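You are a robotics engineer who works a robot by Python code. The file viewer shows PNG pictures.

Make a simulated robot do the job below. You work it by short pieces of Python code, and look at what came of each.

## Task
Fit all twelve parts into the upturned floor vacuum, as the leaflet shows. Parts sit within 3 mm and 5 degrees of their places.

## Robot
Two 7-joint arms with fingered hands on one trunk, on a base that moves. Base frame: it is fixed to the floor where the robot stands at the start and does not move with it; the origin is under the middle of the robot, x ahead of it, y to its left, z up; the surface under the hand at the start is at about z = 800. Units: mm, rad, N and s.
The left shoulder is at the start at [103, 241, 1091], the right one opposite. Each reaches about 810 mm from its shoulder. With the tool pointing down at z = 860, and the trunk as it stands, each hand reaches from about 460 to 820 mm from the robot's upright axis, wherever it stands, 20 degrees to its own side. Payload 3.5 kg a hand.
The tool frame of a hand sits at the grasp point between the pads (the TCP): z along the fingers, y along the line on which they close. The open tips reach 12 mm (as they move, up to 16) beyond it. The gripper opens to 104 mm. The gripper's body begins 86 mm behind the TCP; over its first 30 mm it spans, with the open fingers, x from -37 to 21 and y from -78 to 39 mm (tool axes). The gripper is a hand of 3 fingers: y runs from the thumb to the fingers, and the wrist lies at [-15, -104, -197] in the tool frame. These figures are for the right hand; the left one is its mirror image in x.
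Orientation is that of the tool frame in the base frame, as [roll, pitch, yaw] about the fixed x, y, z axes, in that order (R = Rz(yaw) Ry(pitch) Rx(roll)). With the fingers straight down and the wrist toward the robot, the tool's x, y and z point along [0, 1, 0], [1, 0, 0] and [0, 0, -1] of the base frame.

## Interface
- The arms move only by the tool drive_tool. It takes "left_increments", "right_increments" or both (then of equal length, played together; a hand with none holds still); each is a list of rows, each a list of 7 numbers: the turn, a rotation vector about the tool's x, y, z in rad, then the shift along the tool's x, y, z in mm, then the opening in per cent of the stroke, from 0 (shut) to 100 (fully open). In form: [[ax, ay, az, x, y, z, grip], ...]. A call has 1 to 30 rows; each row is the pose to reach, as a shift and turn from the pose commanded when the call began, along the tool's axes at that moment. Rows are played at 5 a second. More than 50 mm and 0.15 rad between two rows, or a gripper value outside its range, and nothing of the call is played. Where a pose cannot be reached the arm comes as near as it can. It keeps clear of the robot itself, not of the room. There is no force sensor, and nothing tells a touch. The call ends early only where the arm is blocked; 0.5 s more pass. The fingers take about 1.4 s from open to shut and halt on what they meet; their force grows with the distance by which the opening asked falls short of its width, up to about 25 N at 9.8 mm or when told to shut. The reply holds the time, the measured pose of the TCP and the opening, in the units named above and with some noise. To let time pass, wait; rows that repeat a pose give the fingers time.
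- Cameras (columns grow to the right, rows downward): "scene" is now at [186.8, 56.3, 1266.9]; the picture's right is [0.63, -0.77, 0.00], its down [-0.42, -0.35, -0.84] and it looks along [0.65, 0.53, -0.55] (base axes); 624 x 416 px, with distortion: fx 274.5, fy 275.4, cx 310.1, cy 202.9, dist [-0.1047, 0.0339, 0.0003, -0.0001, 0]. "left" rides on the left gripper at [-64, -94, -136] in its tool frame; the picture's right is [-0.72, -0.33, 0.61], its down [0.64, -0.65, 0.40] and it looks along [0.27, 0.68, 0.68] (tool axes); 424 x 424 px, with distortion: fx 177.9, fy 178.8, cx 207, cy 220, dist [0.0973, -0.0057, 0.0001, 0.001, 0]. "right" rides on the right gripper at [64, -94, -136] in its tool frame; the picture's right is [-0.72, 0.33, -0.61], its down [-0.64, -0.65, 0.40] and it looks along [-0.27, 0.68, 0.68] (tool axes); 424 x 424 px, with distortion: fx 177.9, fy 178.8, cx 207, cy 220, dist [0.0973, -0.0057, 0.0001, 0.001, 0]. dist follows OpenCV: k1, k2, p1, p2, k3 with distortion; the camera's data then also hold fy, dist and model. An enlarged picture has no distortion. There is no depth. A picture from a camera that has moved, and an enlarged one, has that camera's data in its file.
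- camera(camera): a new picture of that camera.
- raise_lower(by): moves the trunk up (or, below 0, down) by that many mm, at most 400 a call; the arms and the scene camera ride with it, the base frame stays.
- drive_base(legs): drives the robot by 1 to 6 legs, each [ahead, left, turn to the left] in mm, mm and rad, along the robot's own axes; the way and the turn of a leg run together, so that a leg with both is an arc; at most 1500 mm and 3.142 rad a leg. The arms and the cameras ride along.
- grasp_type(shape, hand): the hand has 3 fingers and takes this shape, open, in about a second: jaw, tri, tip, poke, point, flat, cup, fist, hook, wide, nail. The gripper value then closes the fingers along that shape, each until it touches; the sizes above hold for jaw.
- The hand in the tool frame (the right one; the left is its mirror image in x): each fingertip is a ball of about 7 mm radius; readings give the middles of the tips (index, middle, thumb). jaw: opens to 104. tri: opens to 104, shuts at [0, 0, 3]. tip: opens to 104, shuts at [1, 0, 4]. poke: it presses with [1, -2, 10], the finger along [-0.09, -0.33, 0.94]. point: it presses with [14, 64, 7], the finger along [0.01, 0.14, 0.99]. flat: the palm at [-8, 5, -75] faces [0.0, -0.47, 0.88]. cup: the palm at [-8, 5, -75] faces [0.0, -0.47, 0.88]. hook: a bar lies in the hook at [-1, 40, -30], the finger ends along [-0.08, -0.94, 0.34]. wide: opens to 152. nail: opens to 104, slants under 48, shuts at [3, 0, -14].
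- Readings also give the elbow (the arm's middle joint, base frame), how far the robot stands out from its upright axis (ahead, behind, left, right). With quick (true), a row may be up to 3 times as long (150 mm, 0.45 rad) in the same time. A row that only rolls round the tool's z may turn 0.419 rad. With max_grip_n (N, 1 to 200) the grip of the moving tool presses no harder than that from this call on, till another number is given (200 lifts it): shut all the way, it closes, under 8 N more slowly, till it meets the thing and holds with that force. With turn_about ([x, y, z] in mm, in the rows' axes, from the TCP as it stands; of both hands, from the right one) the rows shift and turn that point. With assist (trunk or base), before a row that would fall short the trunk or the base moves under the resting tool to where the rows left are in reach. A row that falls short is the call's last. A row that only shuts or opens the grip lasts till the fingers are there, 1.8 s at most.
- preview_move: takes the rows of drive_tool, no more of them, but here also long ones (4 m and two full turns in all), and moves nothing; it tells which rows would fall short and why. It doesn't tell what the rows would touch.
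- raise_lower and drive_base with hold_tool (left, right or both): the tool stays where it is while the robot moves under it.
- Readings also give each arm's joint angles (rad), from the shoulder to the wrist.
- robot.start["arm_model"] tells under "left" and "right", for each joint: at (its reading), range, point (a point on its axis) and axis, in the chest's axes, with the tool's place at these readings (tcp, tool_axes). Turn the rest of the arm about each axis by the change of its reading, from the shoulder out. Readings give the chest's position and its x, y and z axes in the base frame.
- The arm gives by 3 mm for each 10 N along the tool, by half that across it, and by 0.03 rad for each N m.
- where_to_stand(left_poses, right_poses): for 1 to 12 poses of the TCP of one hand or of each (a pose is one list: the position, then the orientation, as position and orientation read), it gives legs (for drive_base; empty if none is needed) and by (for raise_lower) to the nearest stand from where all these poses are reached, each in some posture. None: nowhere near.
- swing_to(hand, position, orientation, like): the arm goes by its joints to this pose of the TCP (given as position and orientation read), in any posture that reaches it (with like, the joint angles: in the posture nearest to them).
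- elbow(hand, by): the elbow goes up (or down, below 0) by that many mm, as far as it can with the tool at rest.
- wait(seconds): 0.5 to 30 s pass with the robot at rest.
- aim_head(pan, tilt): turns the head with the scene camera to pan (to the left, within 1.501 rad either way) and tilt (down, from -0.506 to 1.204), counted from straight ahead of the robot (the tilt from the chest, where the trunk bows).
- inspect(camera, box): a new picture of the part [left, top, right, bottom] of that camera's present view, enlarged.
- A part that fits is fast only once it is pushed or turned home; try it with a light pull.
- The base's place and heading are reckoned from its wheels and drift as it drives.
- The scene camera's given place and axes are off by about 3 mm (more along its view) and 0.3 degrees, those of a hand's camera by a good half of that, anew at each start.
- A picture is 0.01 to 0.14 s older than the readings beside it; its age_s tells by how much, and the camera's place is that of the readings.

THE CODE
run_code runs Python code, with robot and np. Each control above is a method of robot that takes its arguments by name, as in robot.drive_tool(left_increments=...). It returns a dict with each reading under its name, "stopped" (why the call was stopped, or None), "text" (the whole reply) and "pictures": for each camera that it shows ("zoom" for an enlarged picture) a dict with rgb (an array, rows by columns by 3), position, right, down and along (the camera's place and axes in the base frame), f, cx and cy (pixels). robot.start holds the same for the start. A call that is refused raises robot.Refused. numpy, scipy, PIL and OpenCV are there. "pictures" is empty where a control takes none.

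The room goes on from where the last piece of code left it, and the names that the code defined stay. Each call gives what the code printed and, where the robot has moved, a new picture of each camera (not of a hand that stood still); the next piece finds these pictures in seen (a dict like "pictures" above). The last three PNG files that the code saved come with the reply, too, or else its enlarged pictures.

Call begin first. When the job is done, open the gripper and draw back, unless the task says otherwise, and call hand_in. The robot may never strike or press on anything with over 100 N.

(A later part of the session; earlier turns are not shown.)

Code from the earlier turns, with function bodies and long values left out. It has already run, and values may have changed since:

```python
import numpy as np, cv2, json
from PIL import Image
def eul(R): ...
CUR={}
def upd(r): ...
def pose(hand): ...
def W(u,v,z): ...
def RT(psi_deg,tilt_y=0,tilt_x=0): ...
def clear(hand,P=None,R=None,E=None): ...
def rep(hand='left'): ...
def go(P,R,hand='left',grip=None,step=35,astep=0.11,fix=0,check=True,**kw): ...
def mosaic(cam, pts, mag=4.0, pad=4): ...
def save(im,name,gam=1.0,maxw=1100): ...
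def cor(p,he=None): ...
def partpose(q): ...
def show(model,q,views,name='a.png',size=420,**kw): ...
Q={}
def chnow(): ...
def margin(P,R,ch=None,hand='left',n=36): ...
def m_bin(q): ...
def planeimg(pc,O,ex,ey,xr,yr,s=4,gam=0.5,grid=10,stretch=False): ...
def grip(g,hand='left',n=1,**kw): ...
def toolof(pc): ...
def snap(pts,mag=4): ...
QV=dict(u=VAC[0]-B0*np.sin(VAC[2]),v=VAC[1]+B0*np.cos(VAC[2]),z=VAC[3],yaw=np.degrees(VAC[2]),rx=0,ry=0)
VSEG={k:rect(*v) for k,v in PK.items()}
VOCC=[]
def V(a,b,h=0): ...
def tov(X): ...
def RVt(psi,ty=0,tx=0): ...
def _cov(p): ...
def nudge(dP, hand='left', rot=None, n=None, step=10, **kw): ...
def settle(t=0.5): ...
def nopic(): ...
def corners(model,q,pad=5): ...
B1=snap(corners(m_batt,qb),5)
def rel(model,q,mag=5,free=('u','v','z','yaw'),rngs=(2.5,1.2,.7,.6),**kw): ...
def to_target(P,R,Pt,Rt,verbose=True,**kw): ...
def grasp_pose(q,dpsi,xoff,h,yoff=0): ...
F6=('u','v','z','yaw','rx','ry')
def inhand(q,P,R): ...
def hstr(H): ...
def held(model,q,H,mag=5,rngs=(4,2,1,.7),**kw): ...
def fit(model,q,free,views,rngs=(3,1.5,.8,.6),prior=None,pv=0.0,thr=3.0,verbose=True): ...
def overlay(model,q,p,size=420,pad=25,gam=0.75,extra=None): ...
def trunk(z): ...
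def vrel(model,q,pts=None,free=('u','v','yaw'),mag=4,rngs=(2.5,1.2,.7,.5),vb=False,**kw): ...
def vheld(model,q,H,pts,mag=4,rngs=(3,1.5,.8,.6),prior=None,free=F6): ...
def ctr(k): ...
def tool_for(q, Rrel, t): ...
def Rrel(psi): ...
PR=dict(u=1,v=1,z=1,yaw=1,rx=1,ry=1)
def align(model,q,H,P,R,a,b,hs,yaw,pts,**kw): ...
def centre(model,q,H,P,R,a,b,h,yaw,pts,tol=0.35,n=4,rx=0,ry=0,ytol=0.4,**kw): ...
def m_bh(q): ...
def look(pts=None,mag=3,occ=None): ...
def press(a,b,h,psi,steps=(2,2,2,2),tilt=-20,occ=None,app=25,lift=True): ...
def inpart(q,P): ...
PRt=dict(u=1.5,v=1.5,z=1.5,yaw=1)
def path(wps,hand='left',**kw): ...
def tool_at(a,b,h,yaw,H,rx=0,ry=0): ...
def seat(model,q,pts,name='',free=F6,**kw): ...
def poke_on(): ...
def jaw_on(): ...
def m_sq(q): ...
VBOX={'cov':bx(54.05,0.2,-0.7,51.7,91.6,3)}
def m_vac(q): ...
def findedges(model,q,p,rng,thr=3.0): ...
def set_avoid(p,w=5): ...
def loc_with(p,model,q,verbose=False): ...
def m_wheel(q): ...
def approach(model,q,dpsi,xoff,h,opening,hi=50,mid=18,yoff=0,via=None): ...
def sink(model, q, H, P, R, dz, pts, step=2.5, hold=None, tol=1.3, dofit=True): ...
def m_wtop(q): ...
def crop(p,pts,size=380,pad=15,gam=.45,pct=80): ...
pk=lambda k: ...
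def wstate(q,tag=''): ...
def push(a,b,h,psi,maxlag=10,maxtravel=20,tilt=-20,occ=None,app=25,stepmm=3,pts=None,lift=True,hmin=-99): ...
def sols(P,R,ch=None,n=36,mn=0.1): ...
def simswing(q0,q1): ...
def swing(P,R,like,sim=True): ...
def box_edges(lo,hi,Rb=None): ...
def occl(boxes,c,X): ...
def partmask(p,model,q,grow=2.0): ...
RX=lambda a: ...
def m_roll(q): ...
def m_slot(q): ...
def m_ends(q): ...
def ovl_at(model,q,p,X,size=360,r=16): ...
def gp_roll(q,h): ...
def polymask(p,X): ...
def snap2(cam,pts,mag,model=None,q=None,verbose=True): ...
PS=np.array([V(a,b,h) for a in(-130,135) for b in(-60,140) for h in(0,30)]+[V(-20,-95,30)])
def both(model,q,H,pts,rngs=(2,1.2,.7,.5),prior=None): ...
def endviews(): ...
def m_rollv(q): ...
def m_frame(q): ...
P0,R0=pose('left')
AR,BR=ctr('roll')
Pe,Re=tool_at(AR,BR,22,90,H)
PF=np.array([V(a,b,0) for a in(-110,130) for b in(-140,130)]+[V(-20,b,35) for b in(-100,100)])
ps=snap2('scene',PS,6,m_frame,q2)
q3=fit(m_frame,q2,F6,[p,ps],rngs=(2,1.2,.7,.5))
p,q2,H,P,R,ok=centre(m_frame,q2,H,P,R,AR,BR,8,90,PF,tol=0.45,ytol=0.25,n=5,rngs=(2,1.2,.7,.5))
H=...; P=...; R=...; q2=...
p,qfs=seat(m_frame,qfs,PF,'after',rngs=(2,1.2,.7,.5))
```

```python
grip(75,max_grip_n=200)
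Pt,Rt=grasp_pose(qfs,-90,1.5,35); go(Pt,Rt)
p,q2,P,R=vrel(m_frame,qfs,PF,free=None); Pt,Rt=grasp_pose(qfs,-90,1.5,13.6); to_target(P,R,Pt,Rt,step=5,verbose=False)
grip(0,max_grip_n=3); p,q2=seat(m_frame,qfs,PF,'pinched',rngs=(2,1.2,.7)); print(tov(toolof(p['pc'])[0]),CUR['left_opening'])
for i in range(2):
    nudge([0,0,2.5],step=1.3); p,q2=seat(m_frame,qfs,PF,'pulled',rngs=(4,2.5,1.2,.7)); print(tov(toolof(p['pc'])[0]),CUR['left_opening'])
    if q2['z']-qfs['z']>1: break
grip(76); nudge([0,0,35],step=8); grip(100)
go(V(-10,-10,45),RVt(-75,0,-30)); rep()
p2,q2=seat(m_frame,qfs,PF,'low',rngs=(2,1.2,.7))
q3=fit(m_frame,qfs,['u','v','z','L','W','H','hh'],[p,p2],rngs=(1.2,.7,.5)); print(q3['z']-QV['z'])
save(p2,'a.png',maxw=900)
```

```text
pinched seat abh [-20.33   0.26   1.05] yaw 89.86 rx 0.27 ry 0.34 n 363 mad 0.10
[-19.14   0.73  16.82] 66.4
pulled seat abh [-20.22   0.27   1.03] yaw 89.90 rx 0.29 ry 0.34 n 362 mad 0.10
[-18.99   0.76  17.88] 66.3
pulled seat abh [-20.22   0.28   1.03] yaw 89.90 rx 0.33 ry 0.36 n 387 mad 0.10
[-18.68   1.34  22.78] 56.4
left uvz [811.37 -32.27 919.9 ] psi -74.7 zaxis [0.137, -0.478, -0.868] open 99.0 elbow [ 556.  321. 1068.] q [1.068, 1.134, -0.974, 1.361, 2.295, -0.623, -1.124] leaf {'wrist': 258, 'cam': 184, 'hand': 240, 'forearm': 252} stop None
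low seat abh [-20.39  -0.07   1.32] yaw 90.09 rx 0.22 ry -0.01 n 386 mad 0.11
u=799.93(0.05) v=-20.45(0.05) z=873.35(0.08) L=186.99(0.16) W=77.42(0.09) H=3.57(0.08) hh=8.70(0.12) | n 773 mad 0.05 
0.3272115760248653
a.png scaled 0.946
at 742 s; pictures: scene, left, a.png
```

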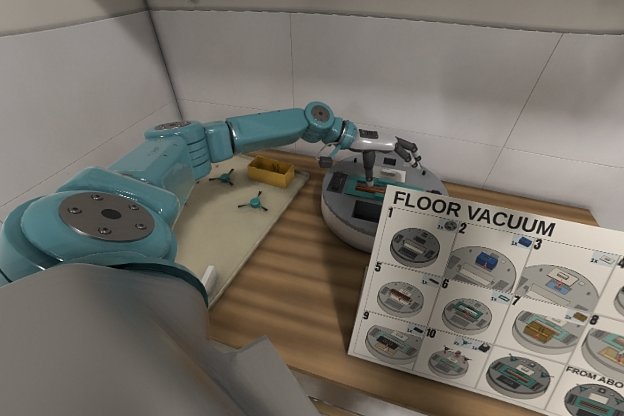

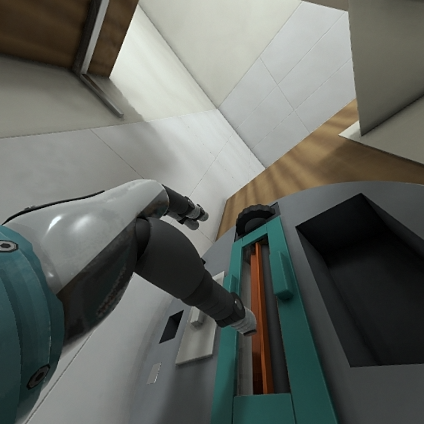

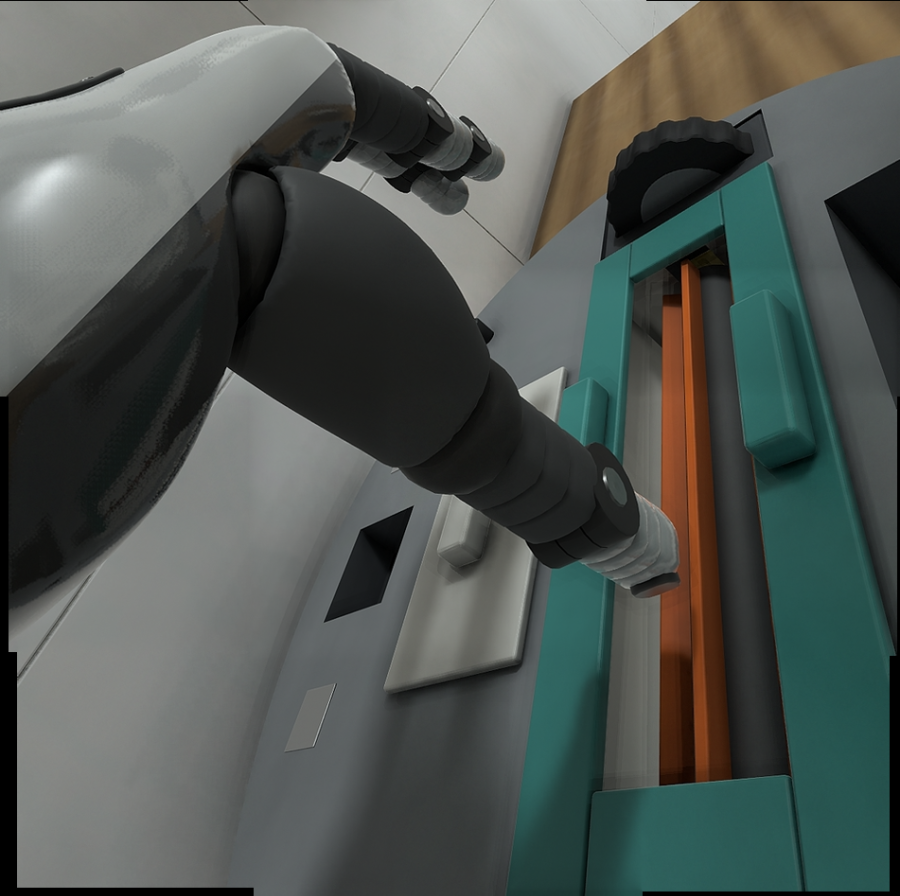

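```python
import inspect as _I
names=[k for k,v in globals().items() if callable(v) and getattr(v,'__module__',None) in ('__main__',None,'builtins') ]
print(names)
print(CUR)
print(pose('left'))
```

```text
['zoom', 'Kd', 'Rc', 'ray', 'hit', 'proj', 'tri', 'ortho', 'rotv', 'fk', 'Rtool', 'eul', 'Rof', 'st', 'upd', 'pose', 'rows_to', 'T', 'rm', 'pk1', 'dec3', 'ik', 'chest', 'ikw', 'W', 'score', 'tuv', 'RT', 'dleaf', 'wrist', 'campos', 'clear', 'rep', 'play', 'go', 'mosaic', 'ortu', 'save', 'cor', 'vacF', 'gray', 'edge_find', 'collect', 'hitv', 'bundle', 'bundle2', 'TT', 'box_edges', 'bx', 'partpose', 'occl', 'samples', 'alledges', 'imf', 'findedges', 'fit', 'overlay', 'show', 'm_batt', 'chnow', 'margin', 'setmask', 'm_bin', 'm_plate', 'planeimg', 'F', 'grip', 'handviews', 'toolof', 'capmask', 'snap', 'rect', 'm_vac', 'V', 'tov', 'RVt', 'localize', '_cov', 'nudge', 'settle', 'nopic', 'corners', 'rel', 'psi_of', 'to_target', 'grasp_pose', 'inhand', 'q_from', 'hstr', 'held', 'ov2px', 'pnp', 'partmask', 'loc_with', 'trunk', 'vrel', 'vheld', 'part_to', 'ctr', 'tool_for', 'Rrel', 'align', 'centre', 'm_bh', 'look', 'press', 'inpart', 'path', 'tool_at', 'seat', 'poke_on', 'jaw_on', 'm_sq', 'm_wheel', '_fe', 'set_avoid', 'approach', 'sink', 'm_wtop', 'crop', 'pk', 'wstate', 'push', 'sols', 'simswing', 'swing', '_be', 'RX', 'm_roll', 'm_slot', 'm_ends', 'ovl_at', 'gp_roll', 'polymask', 'snap2', 'both', 'endviews', 'm_rollv', 'm_frame']
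{'stopped': None, 't': 741.7, 'left_position': [792.3, 176.9, 919.9], 'left_orientation': [2.621, -0.005, 0.53], 'left_opening': 99.0, 'left_shape': 'jaw', 'left_fingertips': [[-5.5, 58.8, 3.0], [10.4, 59.0, 4.3], [0.2, -58.7, 2.3]], 'left_joint angles': [1.07, 1.134, -0.976, 1.363, 2.292, -0.621, -1.121], 'left_elbow': [454.4, 452.7, 1068.4], 'right_position': [505.7, -99.2, 1249.4], 'right_orientation': [-2.544, 0.001, 1.243], 'right_opening': 103.6, 'right_shape': 'jaw', 'right_fingertips': [[5.8, 58.3, 2.9], [-11.2, 59.5, 4.4], [-0.3, -59.1, 1.3]], 'right_joint angles': [2.398, 0.012, -1.471, 0.915, 2.023, -2.004, 1.03], 'right_elbow': [325.7, -264.4, 1336.7], 'trunk travel left (down, up)': [-247.0, 507.0], 'robot x, y, heading': [93.1, 43.3, -0.325], 'stands out': [679.0, 240.0, 571.0, 295.0], 'chest position': [151.2, 24.5, 1154.0], 'chest axes': [[0.9317, -0.3196, -0.1726], [0.3245, 0.9459, 0.0], [0.1632, -0.056, 0.985]], 'head pan, tilt': [0.902, 0.75], "right joints allow a turn about the tool's z of": [0.175, -1.745], "left joints allow a turn about the tool's z of": [1.047, -0.175], 'left hand out of reach, approached as far as the arm can': 'row 4 (row 4: joint 1, 5 at its end (1 is at the shoulder); short by 5.0 mm and 0.0 rad)'}
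(array([792.3, 176.9, 919.9]), array([[ 0.86,  0.44,  0.26],
       [ 0.51, -0.75, -0.43],
       [ 0.  ,  0.5 , -0.87]]))
at 742 s; pictures: none, as the robot has not moved
```

```python
print(list(VSEG),list(VBOX),VOCC)
nudge([0,0,70],step=20)
go(V(-10,60,140),RVt(-75,0,0)); rep()
r=robot.camera(camera='scene'); Image.fromarray(r['pictures']['scene']['rgb']).resize((1248,832),Image.LANCZOS).save('a.png')
```

```text
['cast', 'bin', 'sqL', 'sqR', 'wl', 'wr'] ['cov'] [(array([ 48.35, -17.45,   2.3 ]), array([59.75, 17.85, 11.3 ])), (array([-53.5, 110.4,  -1. ]), array([ 13.5, 128.4,   8. ])), (array([-49. , 110.4,  -1. ]), array([  9. , 128.4,  17. ])), (array([-40. , 110.4,  -1. ]), array([  0. , 128.4,  26. ])), (array([ -53.5, -128.4,   -1. ]), array([  13.5, -110.4,    8. ])), (array([ -49. , -128.4,   -1. ]), array([   9. , -110.4,   17. ])), (array([ -40. , -128.4,   -1. ]), array([   0. , -110.4,   26. ]))]
left uvz [ 810.34   39.3  1013.  ] psi -74.4 zaxis [-0.001, -0.004, -1.0] open 99.0 elbow [ 576.  303. 1141.] q [1.621, 1.119, -1.169, 1.286, 1.784, -1.283, -0.574] leaf {'wrist': 307, 'cam': 211, 'hand': 240, 'forearm': 283} stop None
at 744 s; pictures: scene, left, a.png
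```

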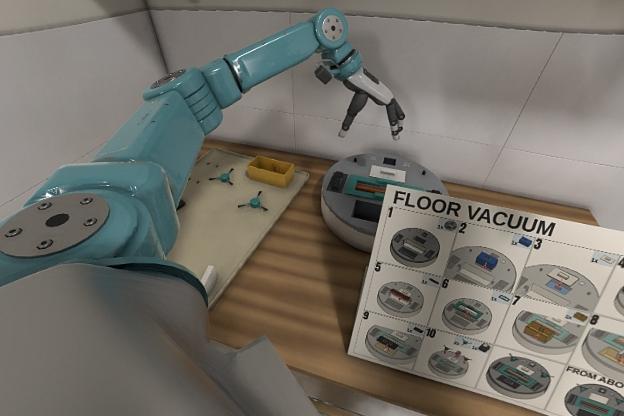

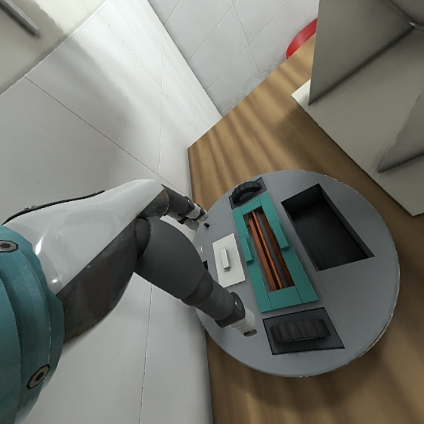

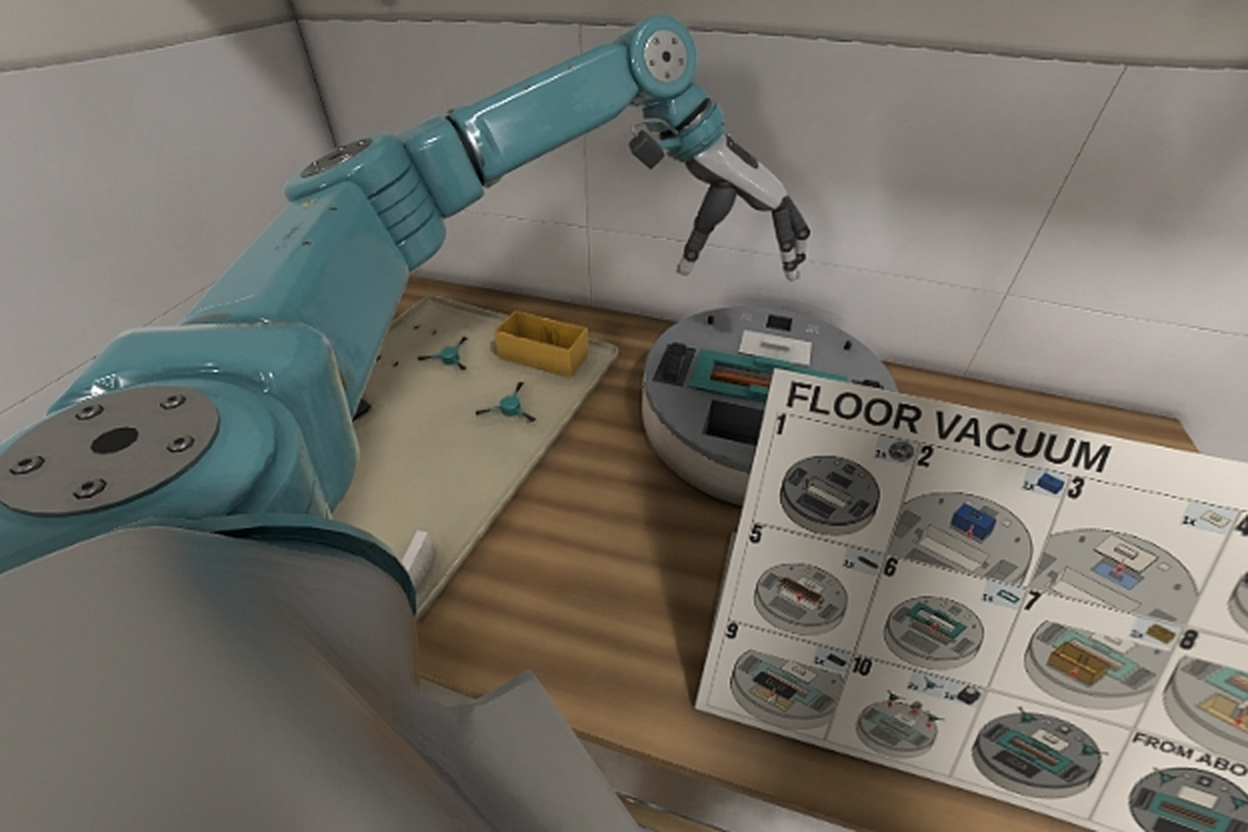

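```python
ims=[]
for box in([505,295,590,352],[560,305,624,375],[350,310,435,367],[225,140,315,200]):
    p=robot.inspect(camera='scene',box=box)['pictures']['zoom']; im=Image.fromarray(p['rgb']); print(im.size); ims.append(np.array(im.resize((624,416),Image.LANCZOS)))
Image.fromarray(np.vstack([np.hstack(ims[:2]),np.hstack(ims[2:])])).save('a.png')
```

```text
(624, 414)
(624, 414)
(624, 414)
(624, 414)
at 744 s; pictures: a.png
```

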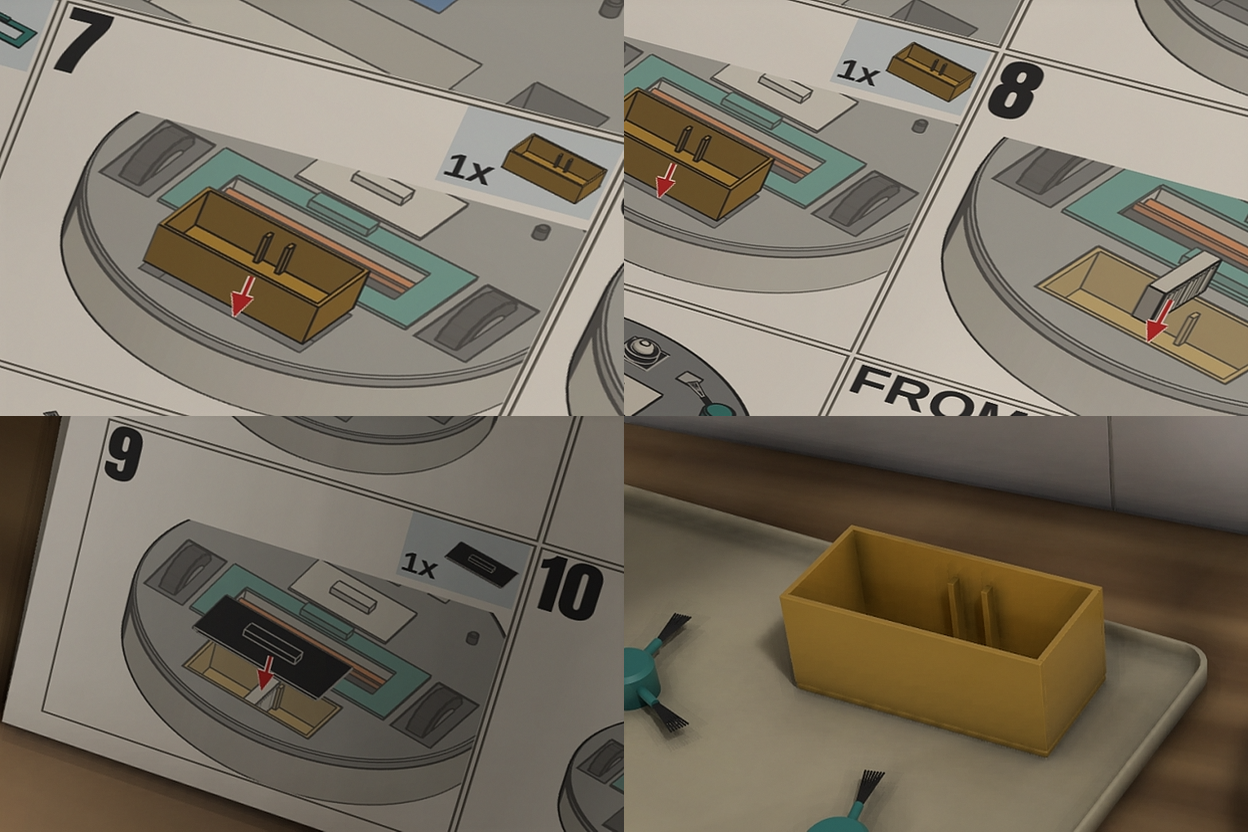

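```python
r=robot.grasp_type(shape='wide',hand='left'); upd(r); print(CUR['left_opening'],CUR['left_fingertips'])
ims=[]
for g in(100,90,80,75):
    grip(g,max_grip_n=200); settle(); print(g,CUR['left_opening'],CUR['left_fingertips'])
    if g in(100,80):
        P,R=pose('left'); p=mosaic('scene',np.array([P+R@np.array([0,y,z]) for y in(-100,100) for z in(-120,20)]),5)
        ims.append(planeimg(cor(p),P,R[:,1],-R[:,2],(-100,100),(-20,110),s=5,gam=.7,grid=10))
Image.fromarray(np.vstack(ims)).save('a.png'); print(qfs)
```

```text
149.8 [[-6.2, 82.5, -12.8], [11.0, 82.0, -12.2], [-1.7, -83.3, -13.6]]
100 151.3 [[-6.8, 82.3, -13.0], [11.8, 84.0, -13.7], [-0.3, -84.8, -15.0]]
90 136.4 [[-6.8, 74.3, -7.0], [11.3, 76.1, -5.6], [-0.6, -76.9, -8.0]]
80 121.9 [[-5.6, 67.2, -1.6], [11.2, 68.1, -1.0], [-0.3, -68.6, -2.8]]
75 113.5 [[-6.3, 63.0, -0.2], [11.1, 63.6, 0.9], [-0.4, -65.3, -0.6]]
{'u': 800.1174573362912, 'v': -20.47216076724445, 'z': 873.5940046360089, 'yaw': 90.43467696450466, 'L': 187.3, 'W': 77.6, 'H': 2.8044559137947225, 'wl': 143.76774605388323, 'ww': 40.08674480133471, 'ty': 29.3899016272543, 'hl': 43.43556251989047, 'hw': 11.849611508507362, 'hh': 8.705150926674484, 'bev': 0.7, 'rx': 0.11316007390964589, 'ry': 0.16347441625170295, 'chan': (-1, 1, 0), 'nchan': 48}
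at 751 s; pictures: scene, left, a.png
```

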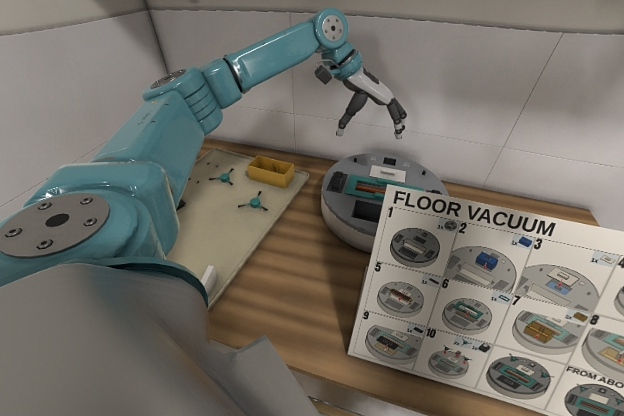

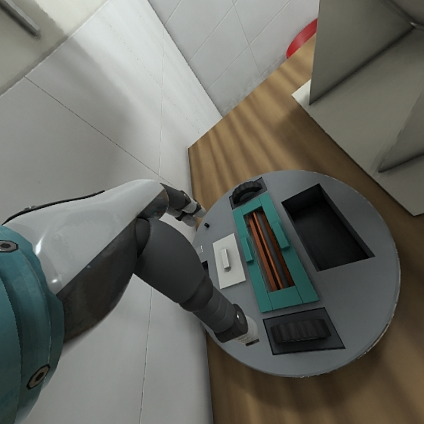

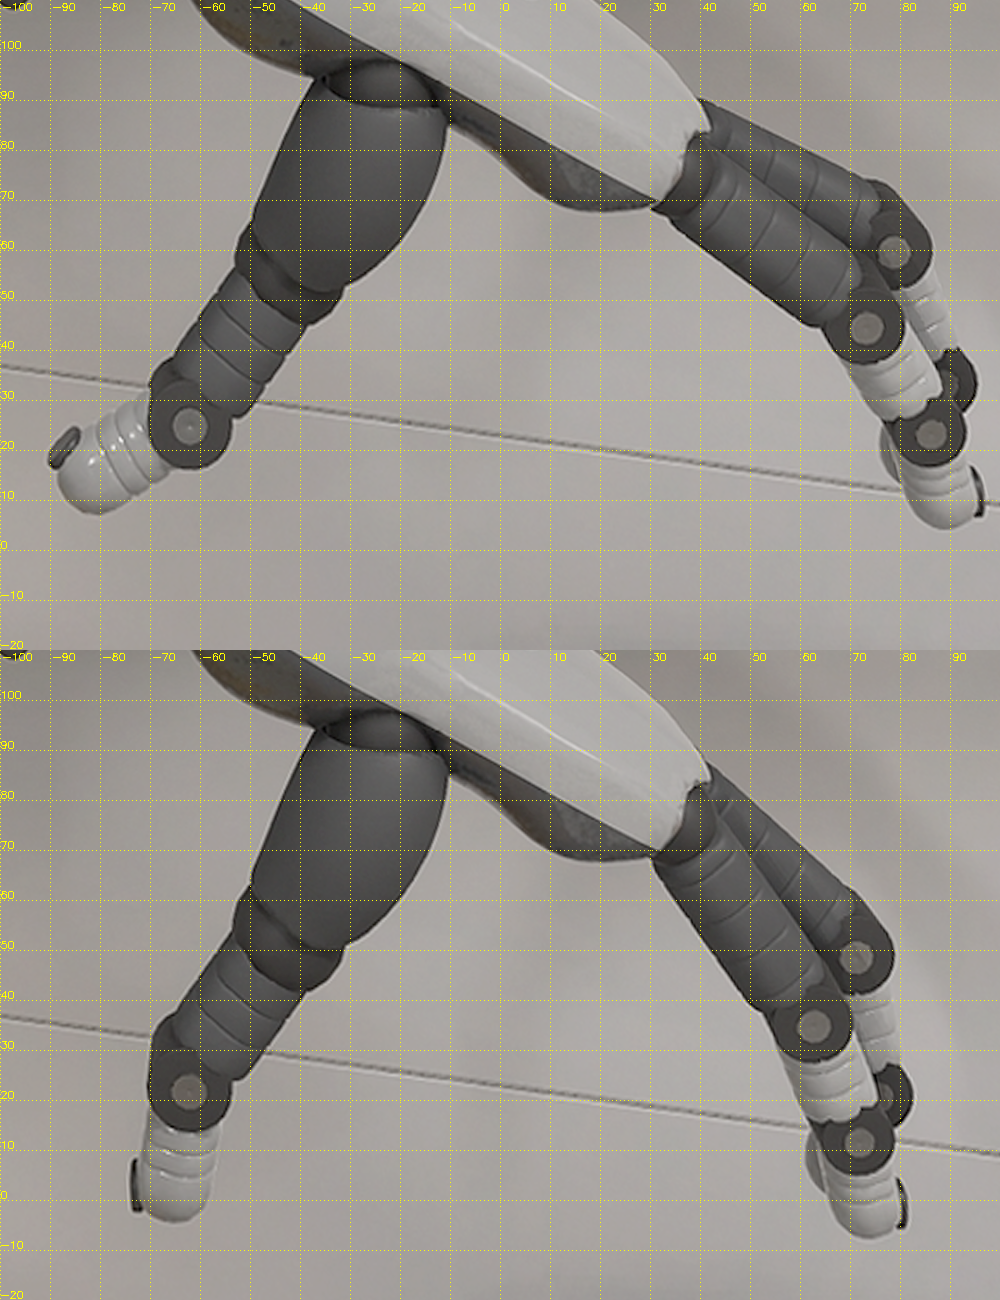

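```python
grip(86)
qb=dict(Q['bin'],L=121.6,W=57.6,H=48,z=804.5,bev=0.5)
for hh in(42,100,140):
    Pt,Rt=grasp_pose(qb,-180,1.5,hh); print(hh,margin(Pt,Rt))
for hh in(5,60,100): print(margin(V(-100.6,0,hh),RVt(-90)),clear('left',V(-100.6,0,hh),RVt(-90)))
Pt,Rt=grasp_pose(qb,-180,1.5,130); go(Pt,Rt); rep()
settle(); B1=snap(corners(m_bin,qb,15),5)
show(m_bin,qb,[B1],size=800)
```

```text
42 None
100 None
140 None
(np.float64(0.92), [1.27, 1.11, -1.17, 1.59, 1.74, -1.0, -0.64], [567.0, 308.0, 1088.0]) {'wrist': 183, 'cam': 124, 'hand': 170}
(np.float64(0.89), [1.43, 1.14, -1.22, 1.62, 1.79, -1.09, -0.59], [570.0, 310.0, 1113.0]) {'wrist': 194, 'cam': 115, 'hand': 157}
(np.float64(0.89), [1.87, 1.16, -1.67, 1.62, 1.97, -1.03, -0.6], [572.0, 311.0, 1165.0]) {'wrist': 212, 'cam': 124, 'hand': 149}
Traceback (most recent call last):
  File "code135", line 6, in <module>
    Pt,Rt=grasp_pose(qb,-180,1.5,130); go(Pt,Rt); rep()
                                       ~~^^^^^^^
  File "code19", line 37, in go
    if 'every row is in reach' not in t: raise RuntimeError(t)
                                         ^^^^^^^^^^^^^^^^^^^^^
RuntimeError: left hand would fall short: row 8, 9 (row 8: the arm is stretched; short by 11.0 mm and 0.017 rad; no clear posture reaches the last pose from here; it does with the base 71.0 mm ahead and 71.0 to the left; it does with the tool turned by [0.436, -0.297, 0.0] rad about the base axes; with assist the robot looks for a place from which the rows are in reach)
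left fingertips at the last pose, as now bent (base frame): [[736.0, 439.0, 941.0], [753.0, 442.0, 940.0], [717.0, 583.0, 941.0]]
at 752 s; pictures: scene, left
```

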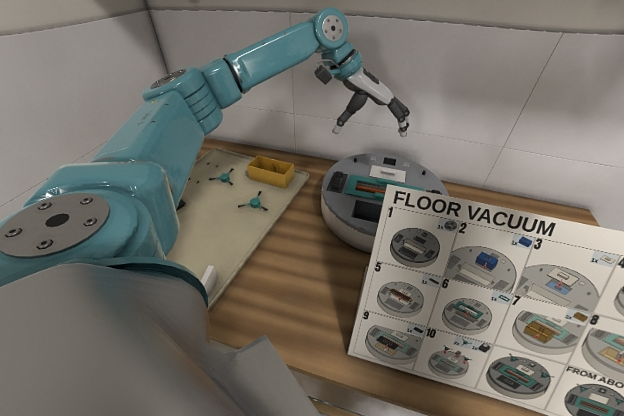

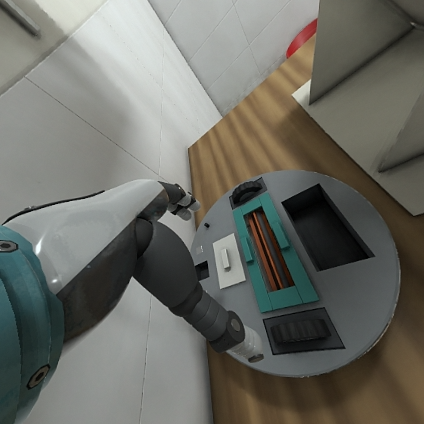

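```python
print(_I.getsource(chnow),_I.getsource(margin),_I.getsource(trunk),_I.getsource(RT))
print(chnow())
Pt,Rt=grasp_pose(qb,-180,1.5,42)
print(robot.where_to_stand(left_poses=[list(map(float,np.r_[Pt,eul(Rt)]))]))
```

```text
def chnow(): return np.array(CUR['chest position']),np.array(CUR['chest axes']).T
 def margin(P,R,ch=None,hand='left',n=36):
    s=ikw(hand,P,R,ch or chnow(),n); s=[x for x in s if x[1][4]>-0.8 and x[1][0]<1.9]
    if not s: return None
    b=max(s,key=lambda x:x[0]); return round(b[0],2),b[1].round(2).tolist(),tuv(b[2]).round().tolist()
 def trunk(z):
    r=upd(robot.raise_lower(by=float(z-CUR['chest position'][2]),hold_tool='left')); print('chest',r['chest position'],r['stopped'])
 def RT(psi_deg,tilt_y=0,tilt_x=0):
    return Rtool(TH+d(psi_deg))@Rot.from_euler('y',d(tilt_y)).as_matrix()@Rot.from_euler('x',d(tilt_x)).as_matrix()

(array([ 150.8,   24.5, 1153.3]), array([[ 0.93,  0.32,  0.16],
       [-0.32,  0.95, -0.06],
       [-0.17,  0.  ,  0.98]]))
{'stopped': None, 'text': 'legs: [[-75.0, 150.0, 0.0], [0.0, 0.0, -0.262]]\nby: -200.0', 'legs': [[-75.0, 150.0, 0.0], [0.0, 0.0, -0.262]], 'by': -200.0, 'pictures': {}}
at 752 s; pictures: scene
```

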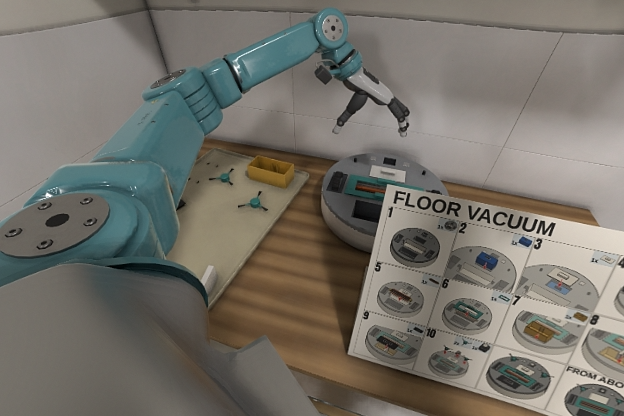

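```python
c0=chnow()
for dz in(0,-50,-100):
  ch=(c0[0]+[0,0,dz],c0[1])
  for ty in(0,10,15,20,25):
    R=RT(qb['yaw']-180,ty); m=margin(W(qb['u'],qb['v'],844),R,ch); m2=margin(W(qb['u'],qb['v'],900),R,ch)
    print(dz,ty,m,m2 and m2[0],clear('left',V(-100.6,0,30),RVt(-90,ty)))
for ty in(0,-15,-25):
    R=RT(qb['yaw']-90,ty); print('width grip',ty,margin(W(qb['u'],qb['v'],844),R))
nopic()
```

```text
0 0 None None {'wrist': 186, 'cam': 117, 'hand': 164}
0 10 None 0.3 {'wrist': 158, 'cam': 107, 'hand': 144}
0 15 (np.float64(0.49), [0.95, 1.16, -0.46, 0.52, 1.81, -1.47, -2.0], [546.0, 336.0, 1073.0]) 0.63 {'wrist': 145, 'cam': 104, 'hand': 133}
0 20 (np.float64(0.7), [0.76, 1.29, -0.57, 0.74, 2.11, -1.28, -2.01], [524.0, 368.0, 1080.0]) 0.78 {'wrist': 133, 'cam': 102, 'hand': 123}
0 25 (np.float64(0.85), [0.81, 1.42, -0.92, 0.88, -0.69, 1.07, 1.02], [512.0, 388.0, 1106.0]) 0.88 {'wrist': 122, 'cam': 101, 'hand': 113}
-50 0 None None {'wrist': 186, 'cam': 117, 'hand': 164}
-50 10 (np.float64(0.26), [1.7, 0.89, 2.14, 0.3, 1.66, 1.68, 0.85], [582.0, 287.0, 1076.0]) 0.39 {'wrist': 158, 'cam': 107, 'hand': 144}
-50 15 (np.float64(0.62), [1.6, 1.34, -1.68, 0.66, -0.69, 1.34, 1.15], [542.0, 358.0, 1083.0]) 0.56 {'wrist': 145, 'cam': 104, 'hand': 133}
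-50 20 (np.float64(0.79), [1.46, 1.43, -1.5, 0.83, -0.72, 1.22, 1.15], [522.0, 381.0, 1082.0]) 0.67 {'wrist': 133, 'cam': 102, 'hand': 123}
-50 25 (np.float64(0.89), [0.98, 1.5, -1.0, 0.97, -0.74, 1.12, 1.12], [505.0, 398.0, 1080.0]) 0.88 {'wrist': 122, 'cam': 101, 'hand': 113}
-100 0 None None {'wrist': 186, 'cam': 117, 'hand': 164}
-100 10 (np.float64(0.39), [1.67, 1.22, -1.45, 0.42, 2.18, -1.61, -1.91], [563.0, 328.0, 1043.0]) 0.28 {'wrist': 158, 'cam': 107, 'hand': 144}
-100 15 (np.float64(0.57), [1.69, 1.37, -1.55, 0.7, 2.27, -1.44, -1.87], [537.0, 365.0, 1046.0]) 0.57 {'wrist': 145, 'cam': 104, 'hand': 133}
-100 20 (np.float64(0.64), [-0.51, 1.87, 0.06, 0.87, -0.19, 1.18, 1.01], [528.0, 368.0, 1102.0]) 0.7 {'wrist': 133, 'cam': 102, 'hand': 123}
-100 25 (np.float64(0.88), [-0.26, 1.68, 0.15, 1.0, -0.58, 1.12, 1.13], [504.0, 399.0, 1072.0]) 0.8 {'wrist': 122, 'cam': 101, 'hand': 113}
width grip 0 (np.float64(1.07), [-0.04, 1.24, 0.26, 1.43, 1.03, -0.94, 0.37], [469.0, 408.0, 1055.0])
width grip -15 (np.float64(1.09), [-0.06, 1.2, 0.34, 1.27, 1.38, -0.88, 0.13], [464.0, 408.0, 1046.0])
width grip -25 (np.float64(1.09), [-0.06, 1.24, 0.28, 1.14, 1.74, -0.83, -0.06], [467.0, 410.0, 1055.0])
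at 752 s; pictures: n.png
```

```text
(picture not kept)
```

```python
def gp_bin(q,h):
    R=RT(q['yaw']-180,20); return W(q['u'],q['v'],q['z']+h)-R@np.array([1.2,0,-1.7]),R
go(W(820,200,1000),RT(-88,15)); rep()
Pt,Rt=gp_bin(qb,135); go(Pt,Rt); rep()
settle(); B1=snap(corners(m_bin,qb,15),5)
show(m_bin,qb,[B1],size=800)
```

```text
left uvz [818.94 198.44 998.8 ] psi -88.2 zaxis [0.26, 0.012, -0.966] open 130.5 elbow [ 517.  386. 1146.] q [1.452, 1.461, -1.082, 1.306, 1.977, -1.267, -1.239] leaf {'wrist': 395, 'cam': 337, 'hand': 326, 'forearm': 378} stop None
left uvz [840.34 307.29 935.4 ] psi -94.6 zaxis [0.337, -0.033, -0.941] open 130.5 elbow [ 519.  384. 1135.] q [1.297, 1.443, -1.103, 0.846, 2.218, -1.344, -1.874] leaf {'wrist': 486, 'cam': 455, 'hand': 433, 'forearm': 408} stop None
at 755 s; pictures: scene, left, a.png
```

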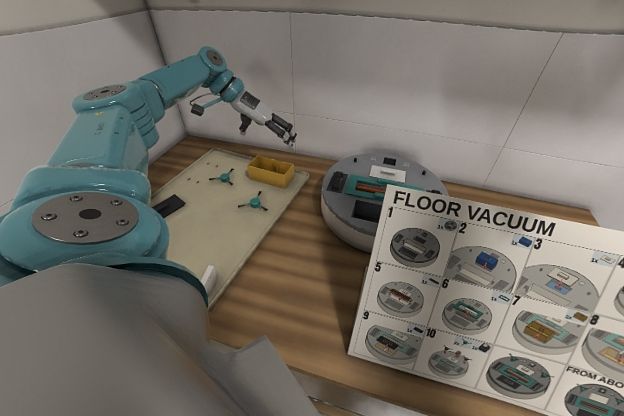

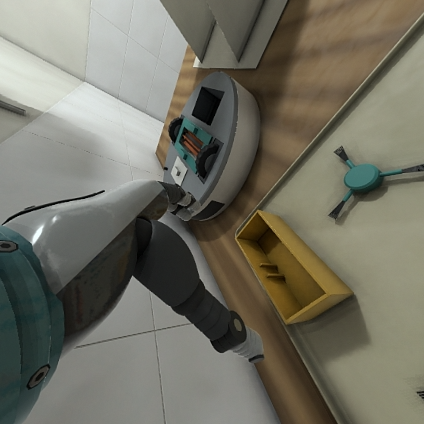

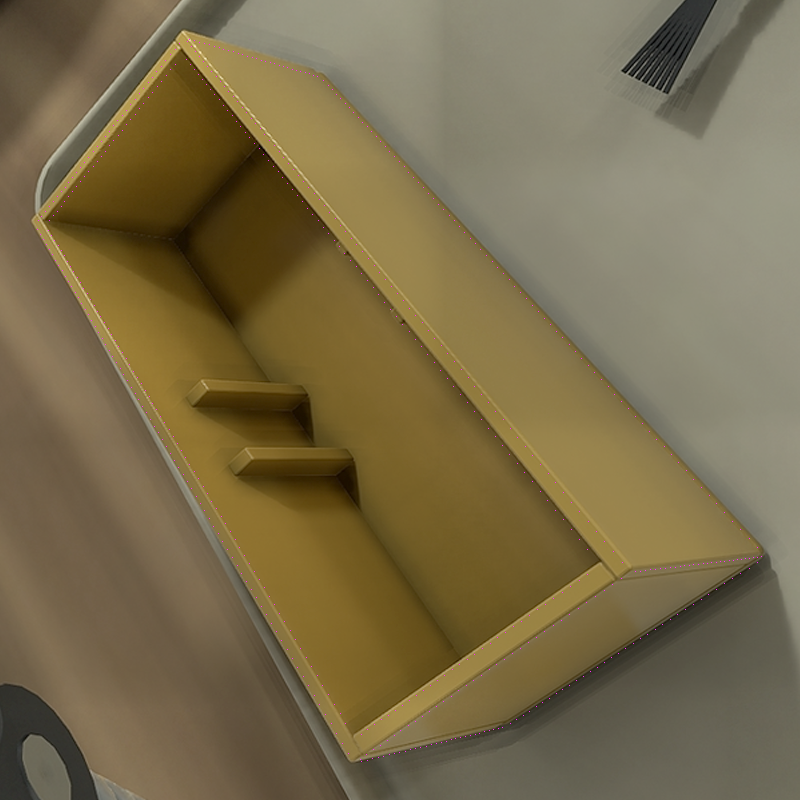

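```python
Pt,Rt=gp_bin(qb,90); go(Pt+W(-25,0,0)-W(0,0,0),Rt,step=15); rep(); settle(); B2=snap(corners(m_bin,qb,15),5)
Pt,Rt=gp_bin(qb,75); go(Pt,Rt,step=15); rep(); settle(); B3=snap(corners(m_bin,qb,15),5)
qb2=fit(m_bin,qb,['u','v','z','yaw','L','W','H','t'],[B1,B2,B3],rngs=(3,2,1.2,.8,.6),pv=0.4,prior=dict(z=1.0))
show(m_bin,qb2,[B1,B3],size=620)
Pp,Rp=partpose(qb2)
ims=[planeimg(p['pc'],Pp+Rp@np.array([0,-(qb2['W']/2-qb2['t']-5),0]),-Rp[:,0],Rp[:,2],(-30,30),(0,50),s=9,gam=.7,grid=5) for p in(B1,B3)]
Image.fromarray(np.hstack(ims)).save('b.png')
```

```text
left uvz [815.39 308.03 894.5 ] psi -94.5 zaxis [0.343, -0.026, -0.939] open 130.5 elbow [ 498.  407. 1142.] q [1.117, 1.559, -1.183, 1.054, 2.412, -1.133, -1.939] leaf {'wrist': 471, 'cam': 450, 'hand': 432, 'forearm': 428} stop None
left uvz [837.91 306.7  878.3 ] psi -95.0 zaxis [0.343, -0.032, -0.939] open 130.5 elbow [ 523.  381. 1118.] q [1.15, 1.414, -1.155, 0.824, 2.36, -1.223, -2.005] leaf {'wrist': 480, 'cam': 460, 'hand': 448, 'forearm': 403} stop None
u=839.70(0.52) v=306.79(0.50) z=805.98(0.87) yaw=85.27(0.03) L=122.54(0.53) W=58.56(0.27) H=48.21(0.23) t=2.96(0.04) | n 1039 mad 0.04 ('pv', [[0.2, -0.3, 1.0], [-0.4, -0.1, -1.4], [0.2, 0.4, 0.2]])
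Traceback (most recent call last):
  File "code139", line 6, in <module>
    ims=[planeimg(p['pc'],Pp+Rp@np.array([0,-(qb2['W']/2-qb2['t']-5),0]),-Rp[:,0],Rp[:,2],(-30,30),(0,50),s=9,gam=.7,grid=5) for p in(B1,B3)]
         ~~~~~~~~^^^^^^^^^^^^^^^^^^^^^^^^^^^^^^^^^^^^^^^^^^^^^^^^^^^^^^^^^^^^^^^^^^^^^^^^^^^^^^^^^^^^^^^^^^^^^^^^^^^^^^^^^^^
  File "code30", line 5, in planeimg
    im=cv2.remap(pc['rgb'],uv[:,0].reshape(X.shape),uv[:,1].reshape(X.shape),cv2.INTER_CUBIC)
                 ~~^^^^^^^
KeyError: 'rgb'
at 758 s; pictures: scene, left, a.png
```

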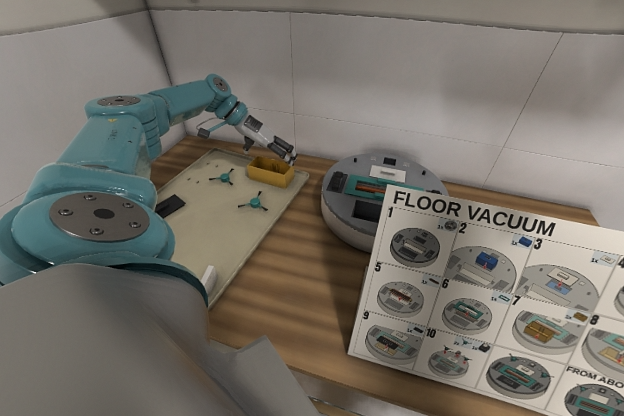

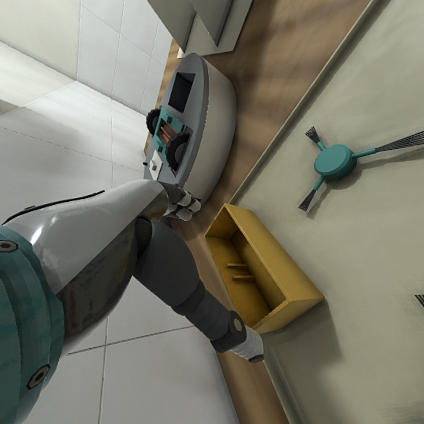

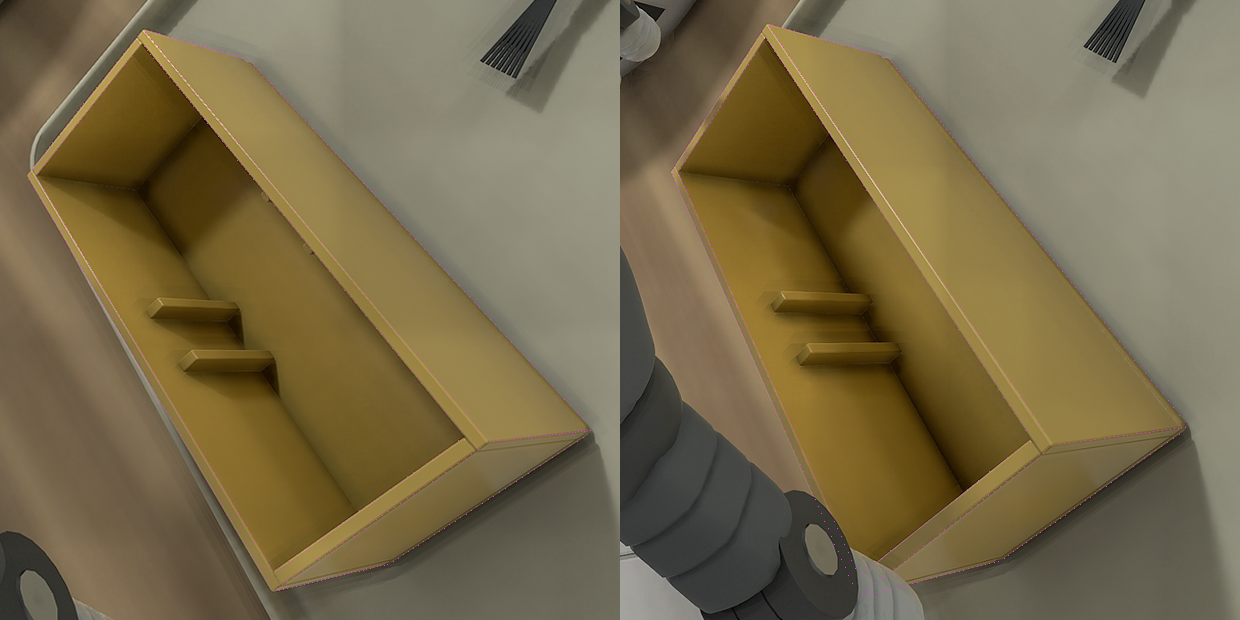

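```python
def pim(p,*a,**k): return planeimg(dict(p['pc'],rgb=p['rgb']),*a,**k)
ims=[]
for dep in(0,5):
    ims.append(np.hstack([pim(p,Pp+Rp@np.array([0,-(qb2['W']/2-qb2['t']-dep),0]),-Rp[:,0],Rp[:,2],(-30,30),(0,50),s=9,gam=.7,grid=5) for p in(B1,B3)]))
Image.fromarray(np.vstack(ims)).save('b.png')
```

```text
at 758 s; pictures: b.png
```

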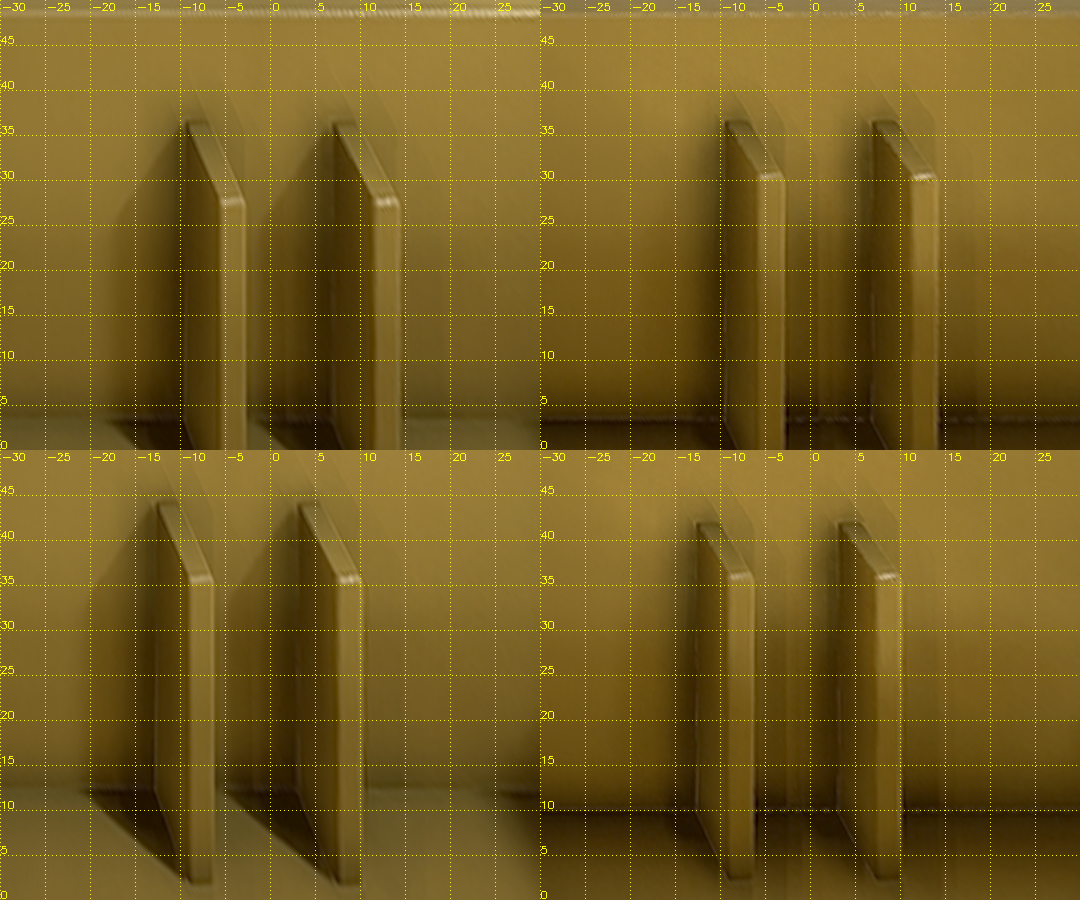

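```python
qb=dict(qb2,L=122.3,W=58.4,H=48.1)
p,qb,P,R=rel(m_bin,qb,prior=PRt); to_target(P,R,*gp_bin(qb,56),step=8)
p,qb,P,R=rel(m_bin,qb,prior=PRt); print(inpart(qb,P),[inpart(qb,P+R@np.array(t)).round(1) for t in CUR['left_fingertips']])
to_target(P,R,*gp_bin(qb,38),step=5)
p,qb,P,R=rel(m_bin,qb,prior=PRt); print(inpart(qb,P),[inpart(qb,P+R@np.array(t)).round(1) for t in CUR['left_fingertips']]); rep()
ps=mosaic('scene',corners(m_bin,qb,35),6); ps['pc']=cor(ps)
show(m_bin,qb,[p,ps],size=620)
```

```text
u=839.23(0.06) v=306.68(0.05) z=806.21(0.09) yaw=85.31(0.05) | n 346 mad 0.03 
move [  0.83  -0.05 -18.73] rot deg [0.01 0.1  0.28]
u=839.37(0.07) v=306.95(0.07) z=805.71(0.10) yaw=85.39(0.06) | n 271 mad 0.03 
[ 1.17  2.09 54.03] [array([-71. ,   9.6,  57.6]), array([-70.8,  -6.2,  63. ]), array([74.1,  3.9, 59.6])]
move [  1.45  -1.29 -18.04] rot deg [ 0.11  0.12 -0.15]
u=838.77(0.10) v=306.22(0.09) z=805.61(0.14) yaw=85.39(0.09) | n 184 mad 0.05 
[-0.31  1.18 35.39] [array([-72.5,   8.7,  39. ]), array([-72.3,  -7.1,  44.4]), array([72.6,  3. , 40.9])]
left uvz [838.58 306.52 841.1 ] psi -94.5 zaxis [0.343, -0.029, -0.939] open 130.5 elbow [ 526.  372. 1104.] q [1.059, 1.361, -1.154, 0.759, 2.426, -1.173, -2.082] leaf {'wrist': 480, 'cam': 466, 'hand': 460, 'forearm': 392} stop None
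at 762 s; pictures: scene, left, a.png
```

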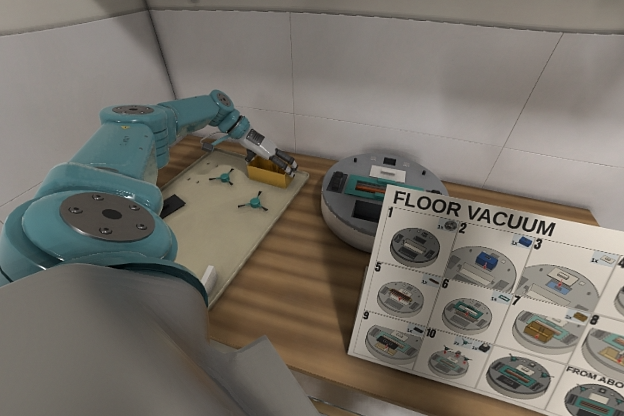

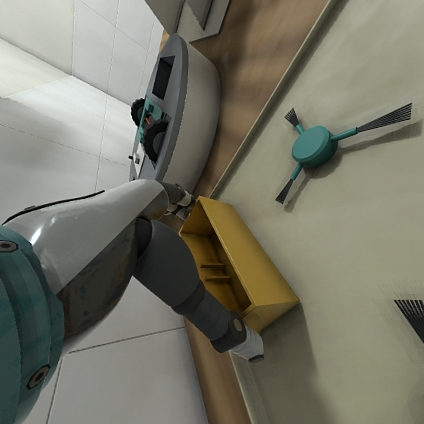

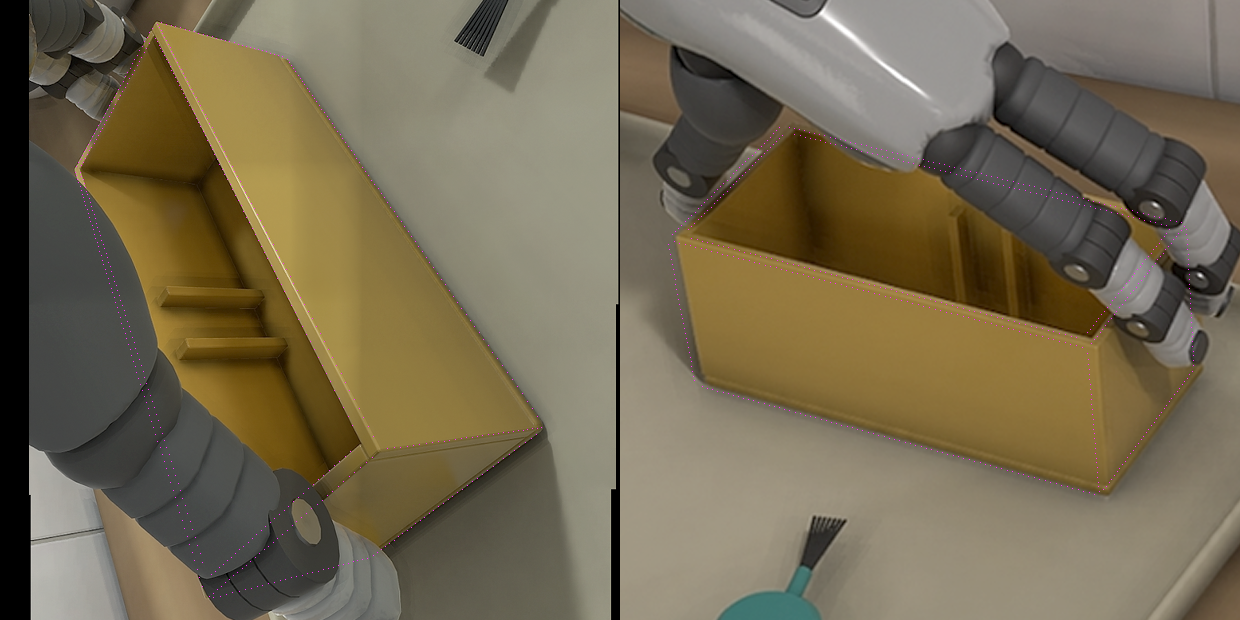

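```python
nudge(W(1,0,-2)-W(0,0,0),step=2)
grip(82); grip(79.5); grip(76.5); settle(); print(CUR['left_opening'],CUR['left_fingertips'])
p,qb,P,R=rel(m_bin,qb,prior=PRt); Hb=inhand(qb,P,R); print(hstr(Hb),[inpart(qb,P+R@np.array(t)).round(1) for t in CUR['left_fingertips']])
nudge([0,0,14],step=4)
p,qb,Hb=held(m_bin,qb,Hb)
wait=robot.wait(seconds=1.5); p,qb,Hb=held(m_bin,qb,Hb)
show(m_bin,qb,[p],size=620)
```

```text
125.9 [[-6.3, 67.2, -4.9], [11.6, 67.0, -2.0], [0.9, -66.0, -2.9]]
u=839.91(0.10) v=305.18(0.09) z=806.01(0.14) yaw=85.18(0.09) | n 177 mad 0.04 
[-11.83   0.44  31.87] [-160.03    0.42  -90.07] [array([-66.5,   7.6,  36.9]), array([-66.3, -10.2,  40.3]), array([66.7, -0.3, 36.6])]
u=841.61(0.10) v=306.07(0.12) z=818.62(0.18) yaw=85.07(0.10) rx=-1.90(0.11) ry=-1.12(0.13) | n 177 mad 0.05 
in hand [-10.7   -0.58  32.9 ] [-161.75    1.18  -89.83] 123.8 [[-6.8, 67.3, -2.7], [11.4, 66.0, -1.3], [1.2, -67.0, -2.6]]
u=841.54(0.11) v=306.18(0.13) z=818.27(0.19) yaw=85.15(0.10) rx=-2.03(0.11) ry=-0.96(0.13) | n 177 mad 0.05 
in hand [-10.72  -0.77  33.14] [-161.89    1.05  -89.97] 123.9 [[-6.8, 67.3, -2.7], [11.4, 66.0, -1.3], [1.5, -67.6, -3.4]]
at 770 s; pictures: scene, left, a.png
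```

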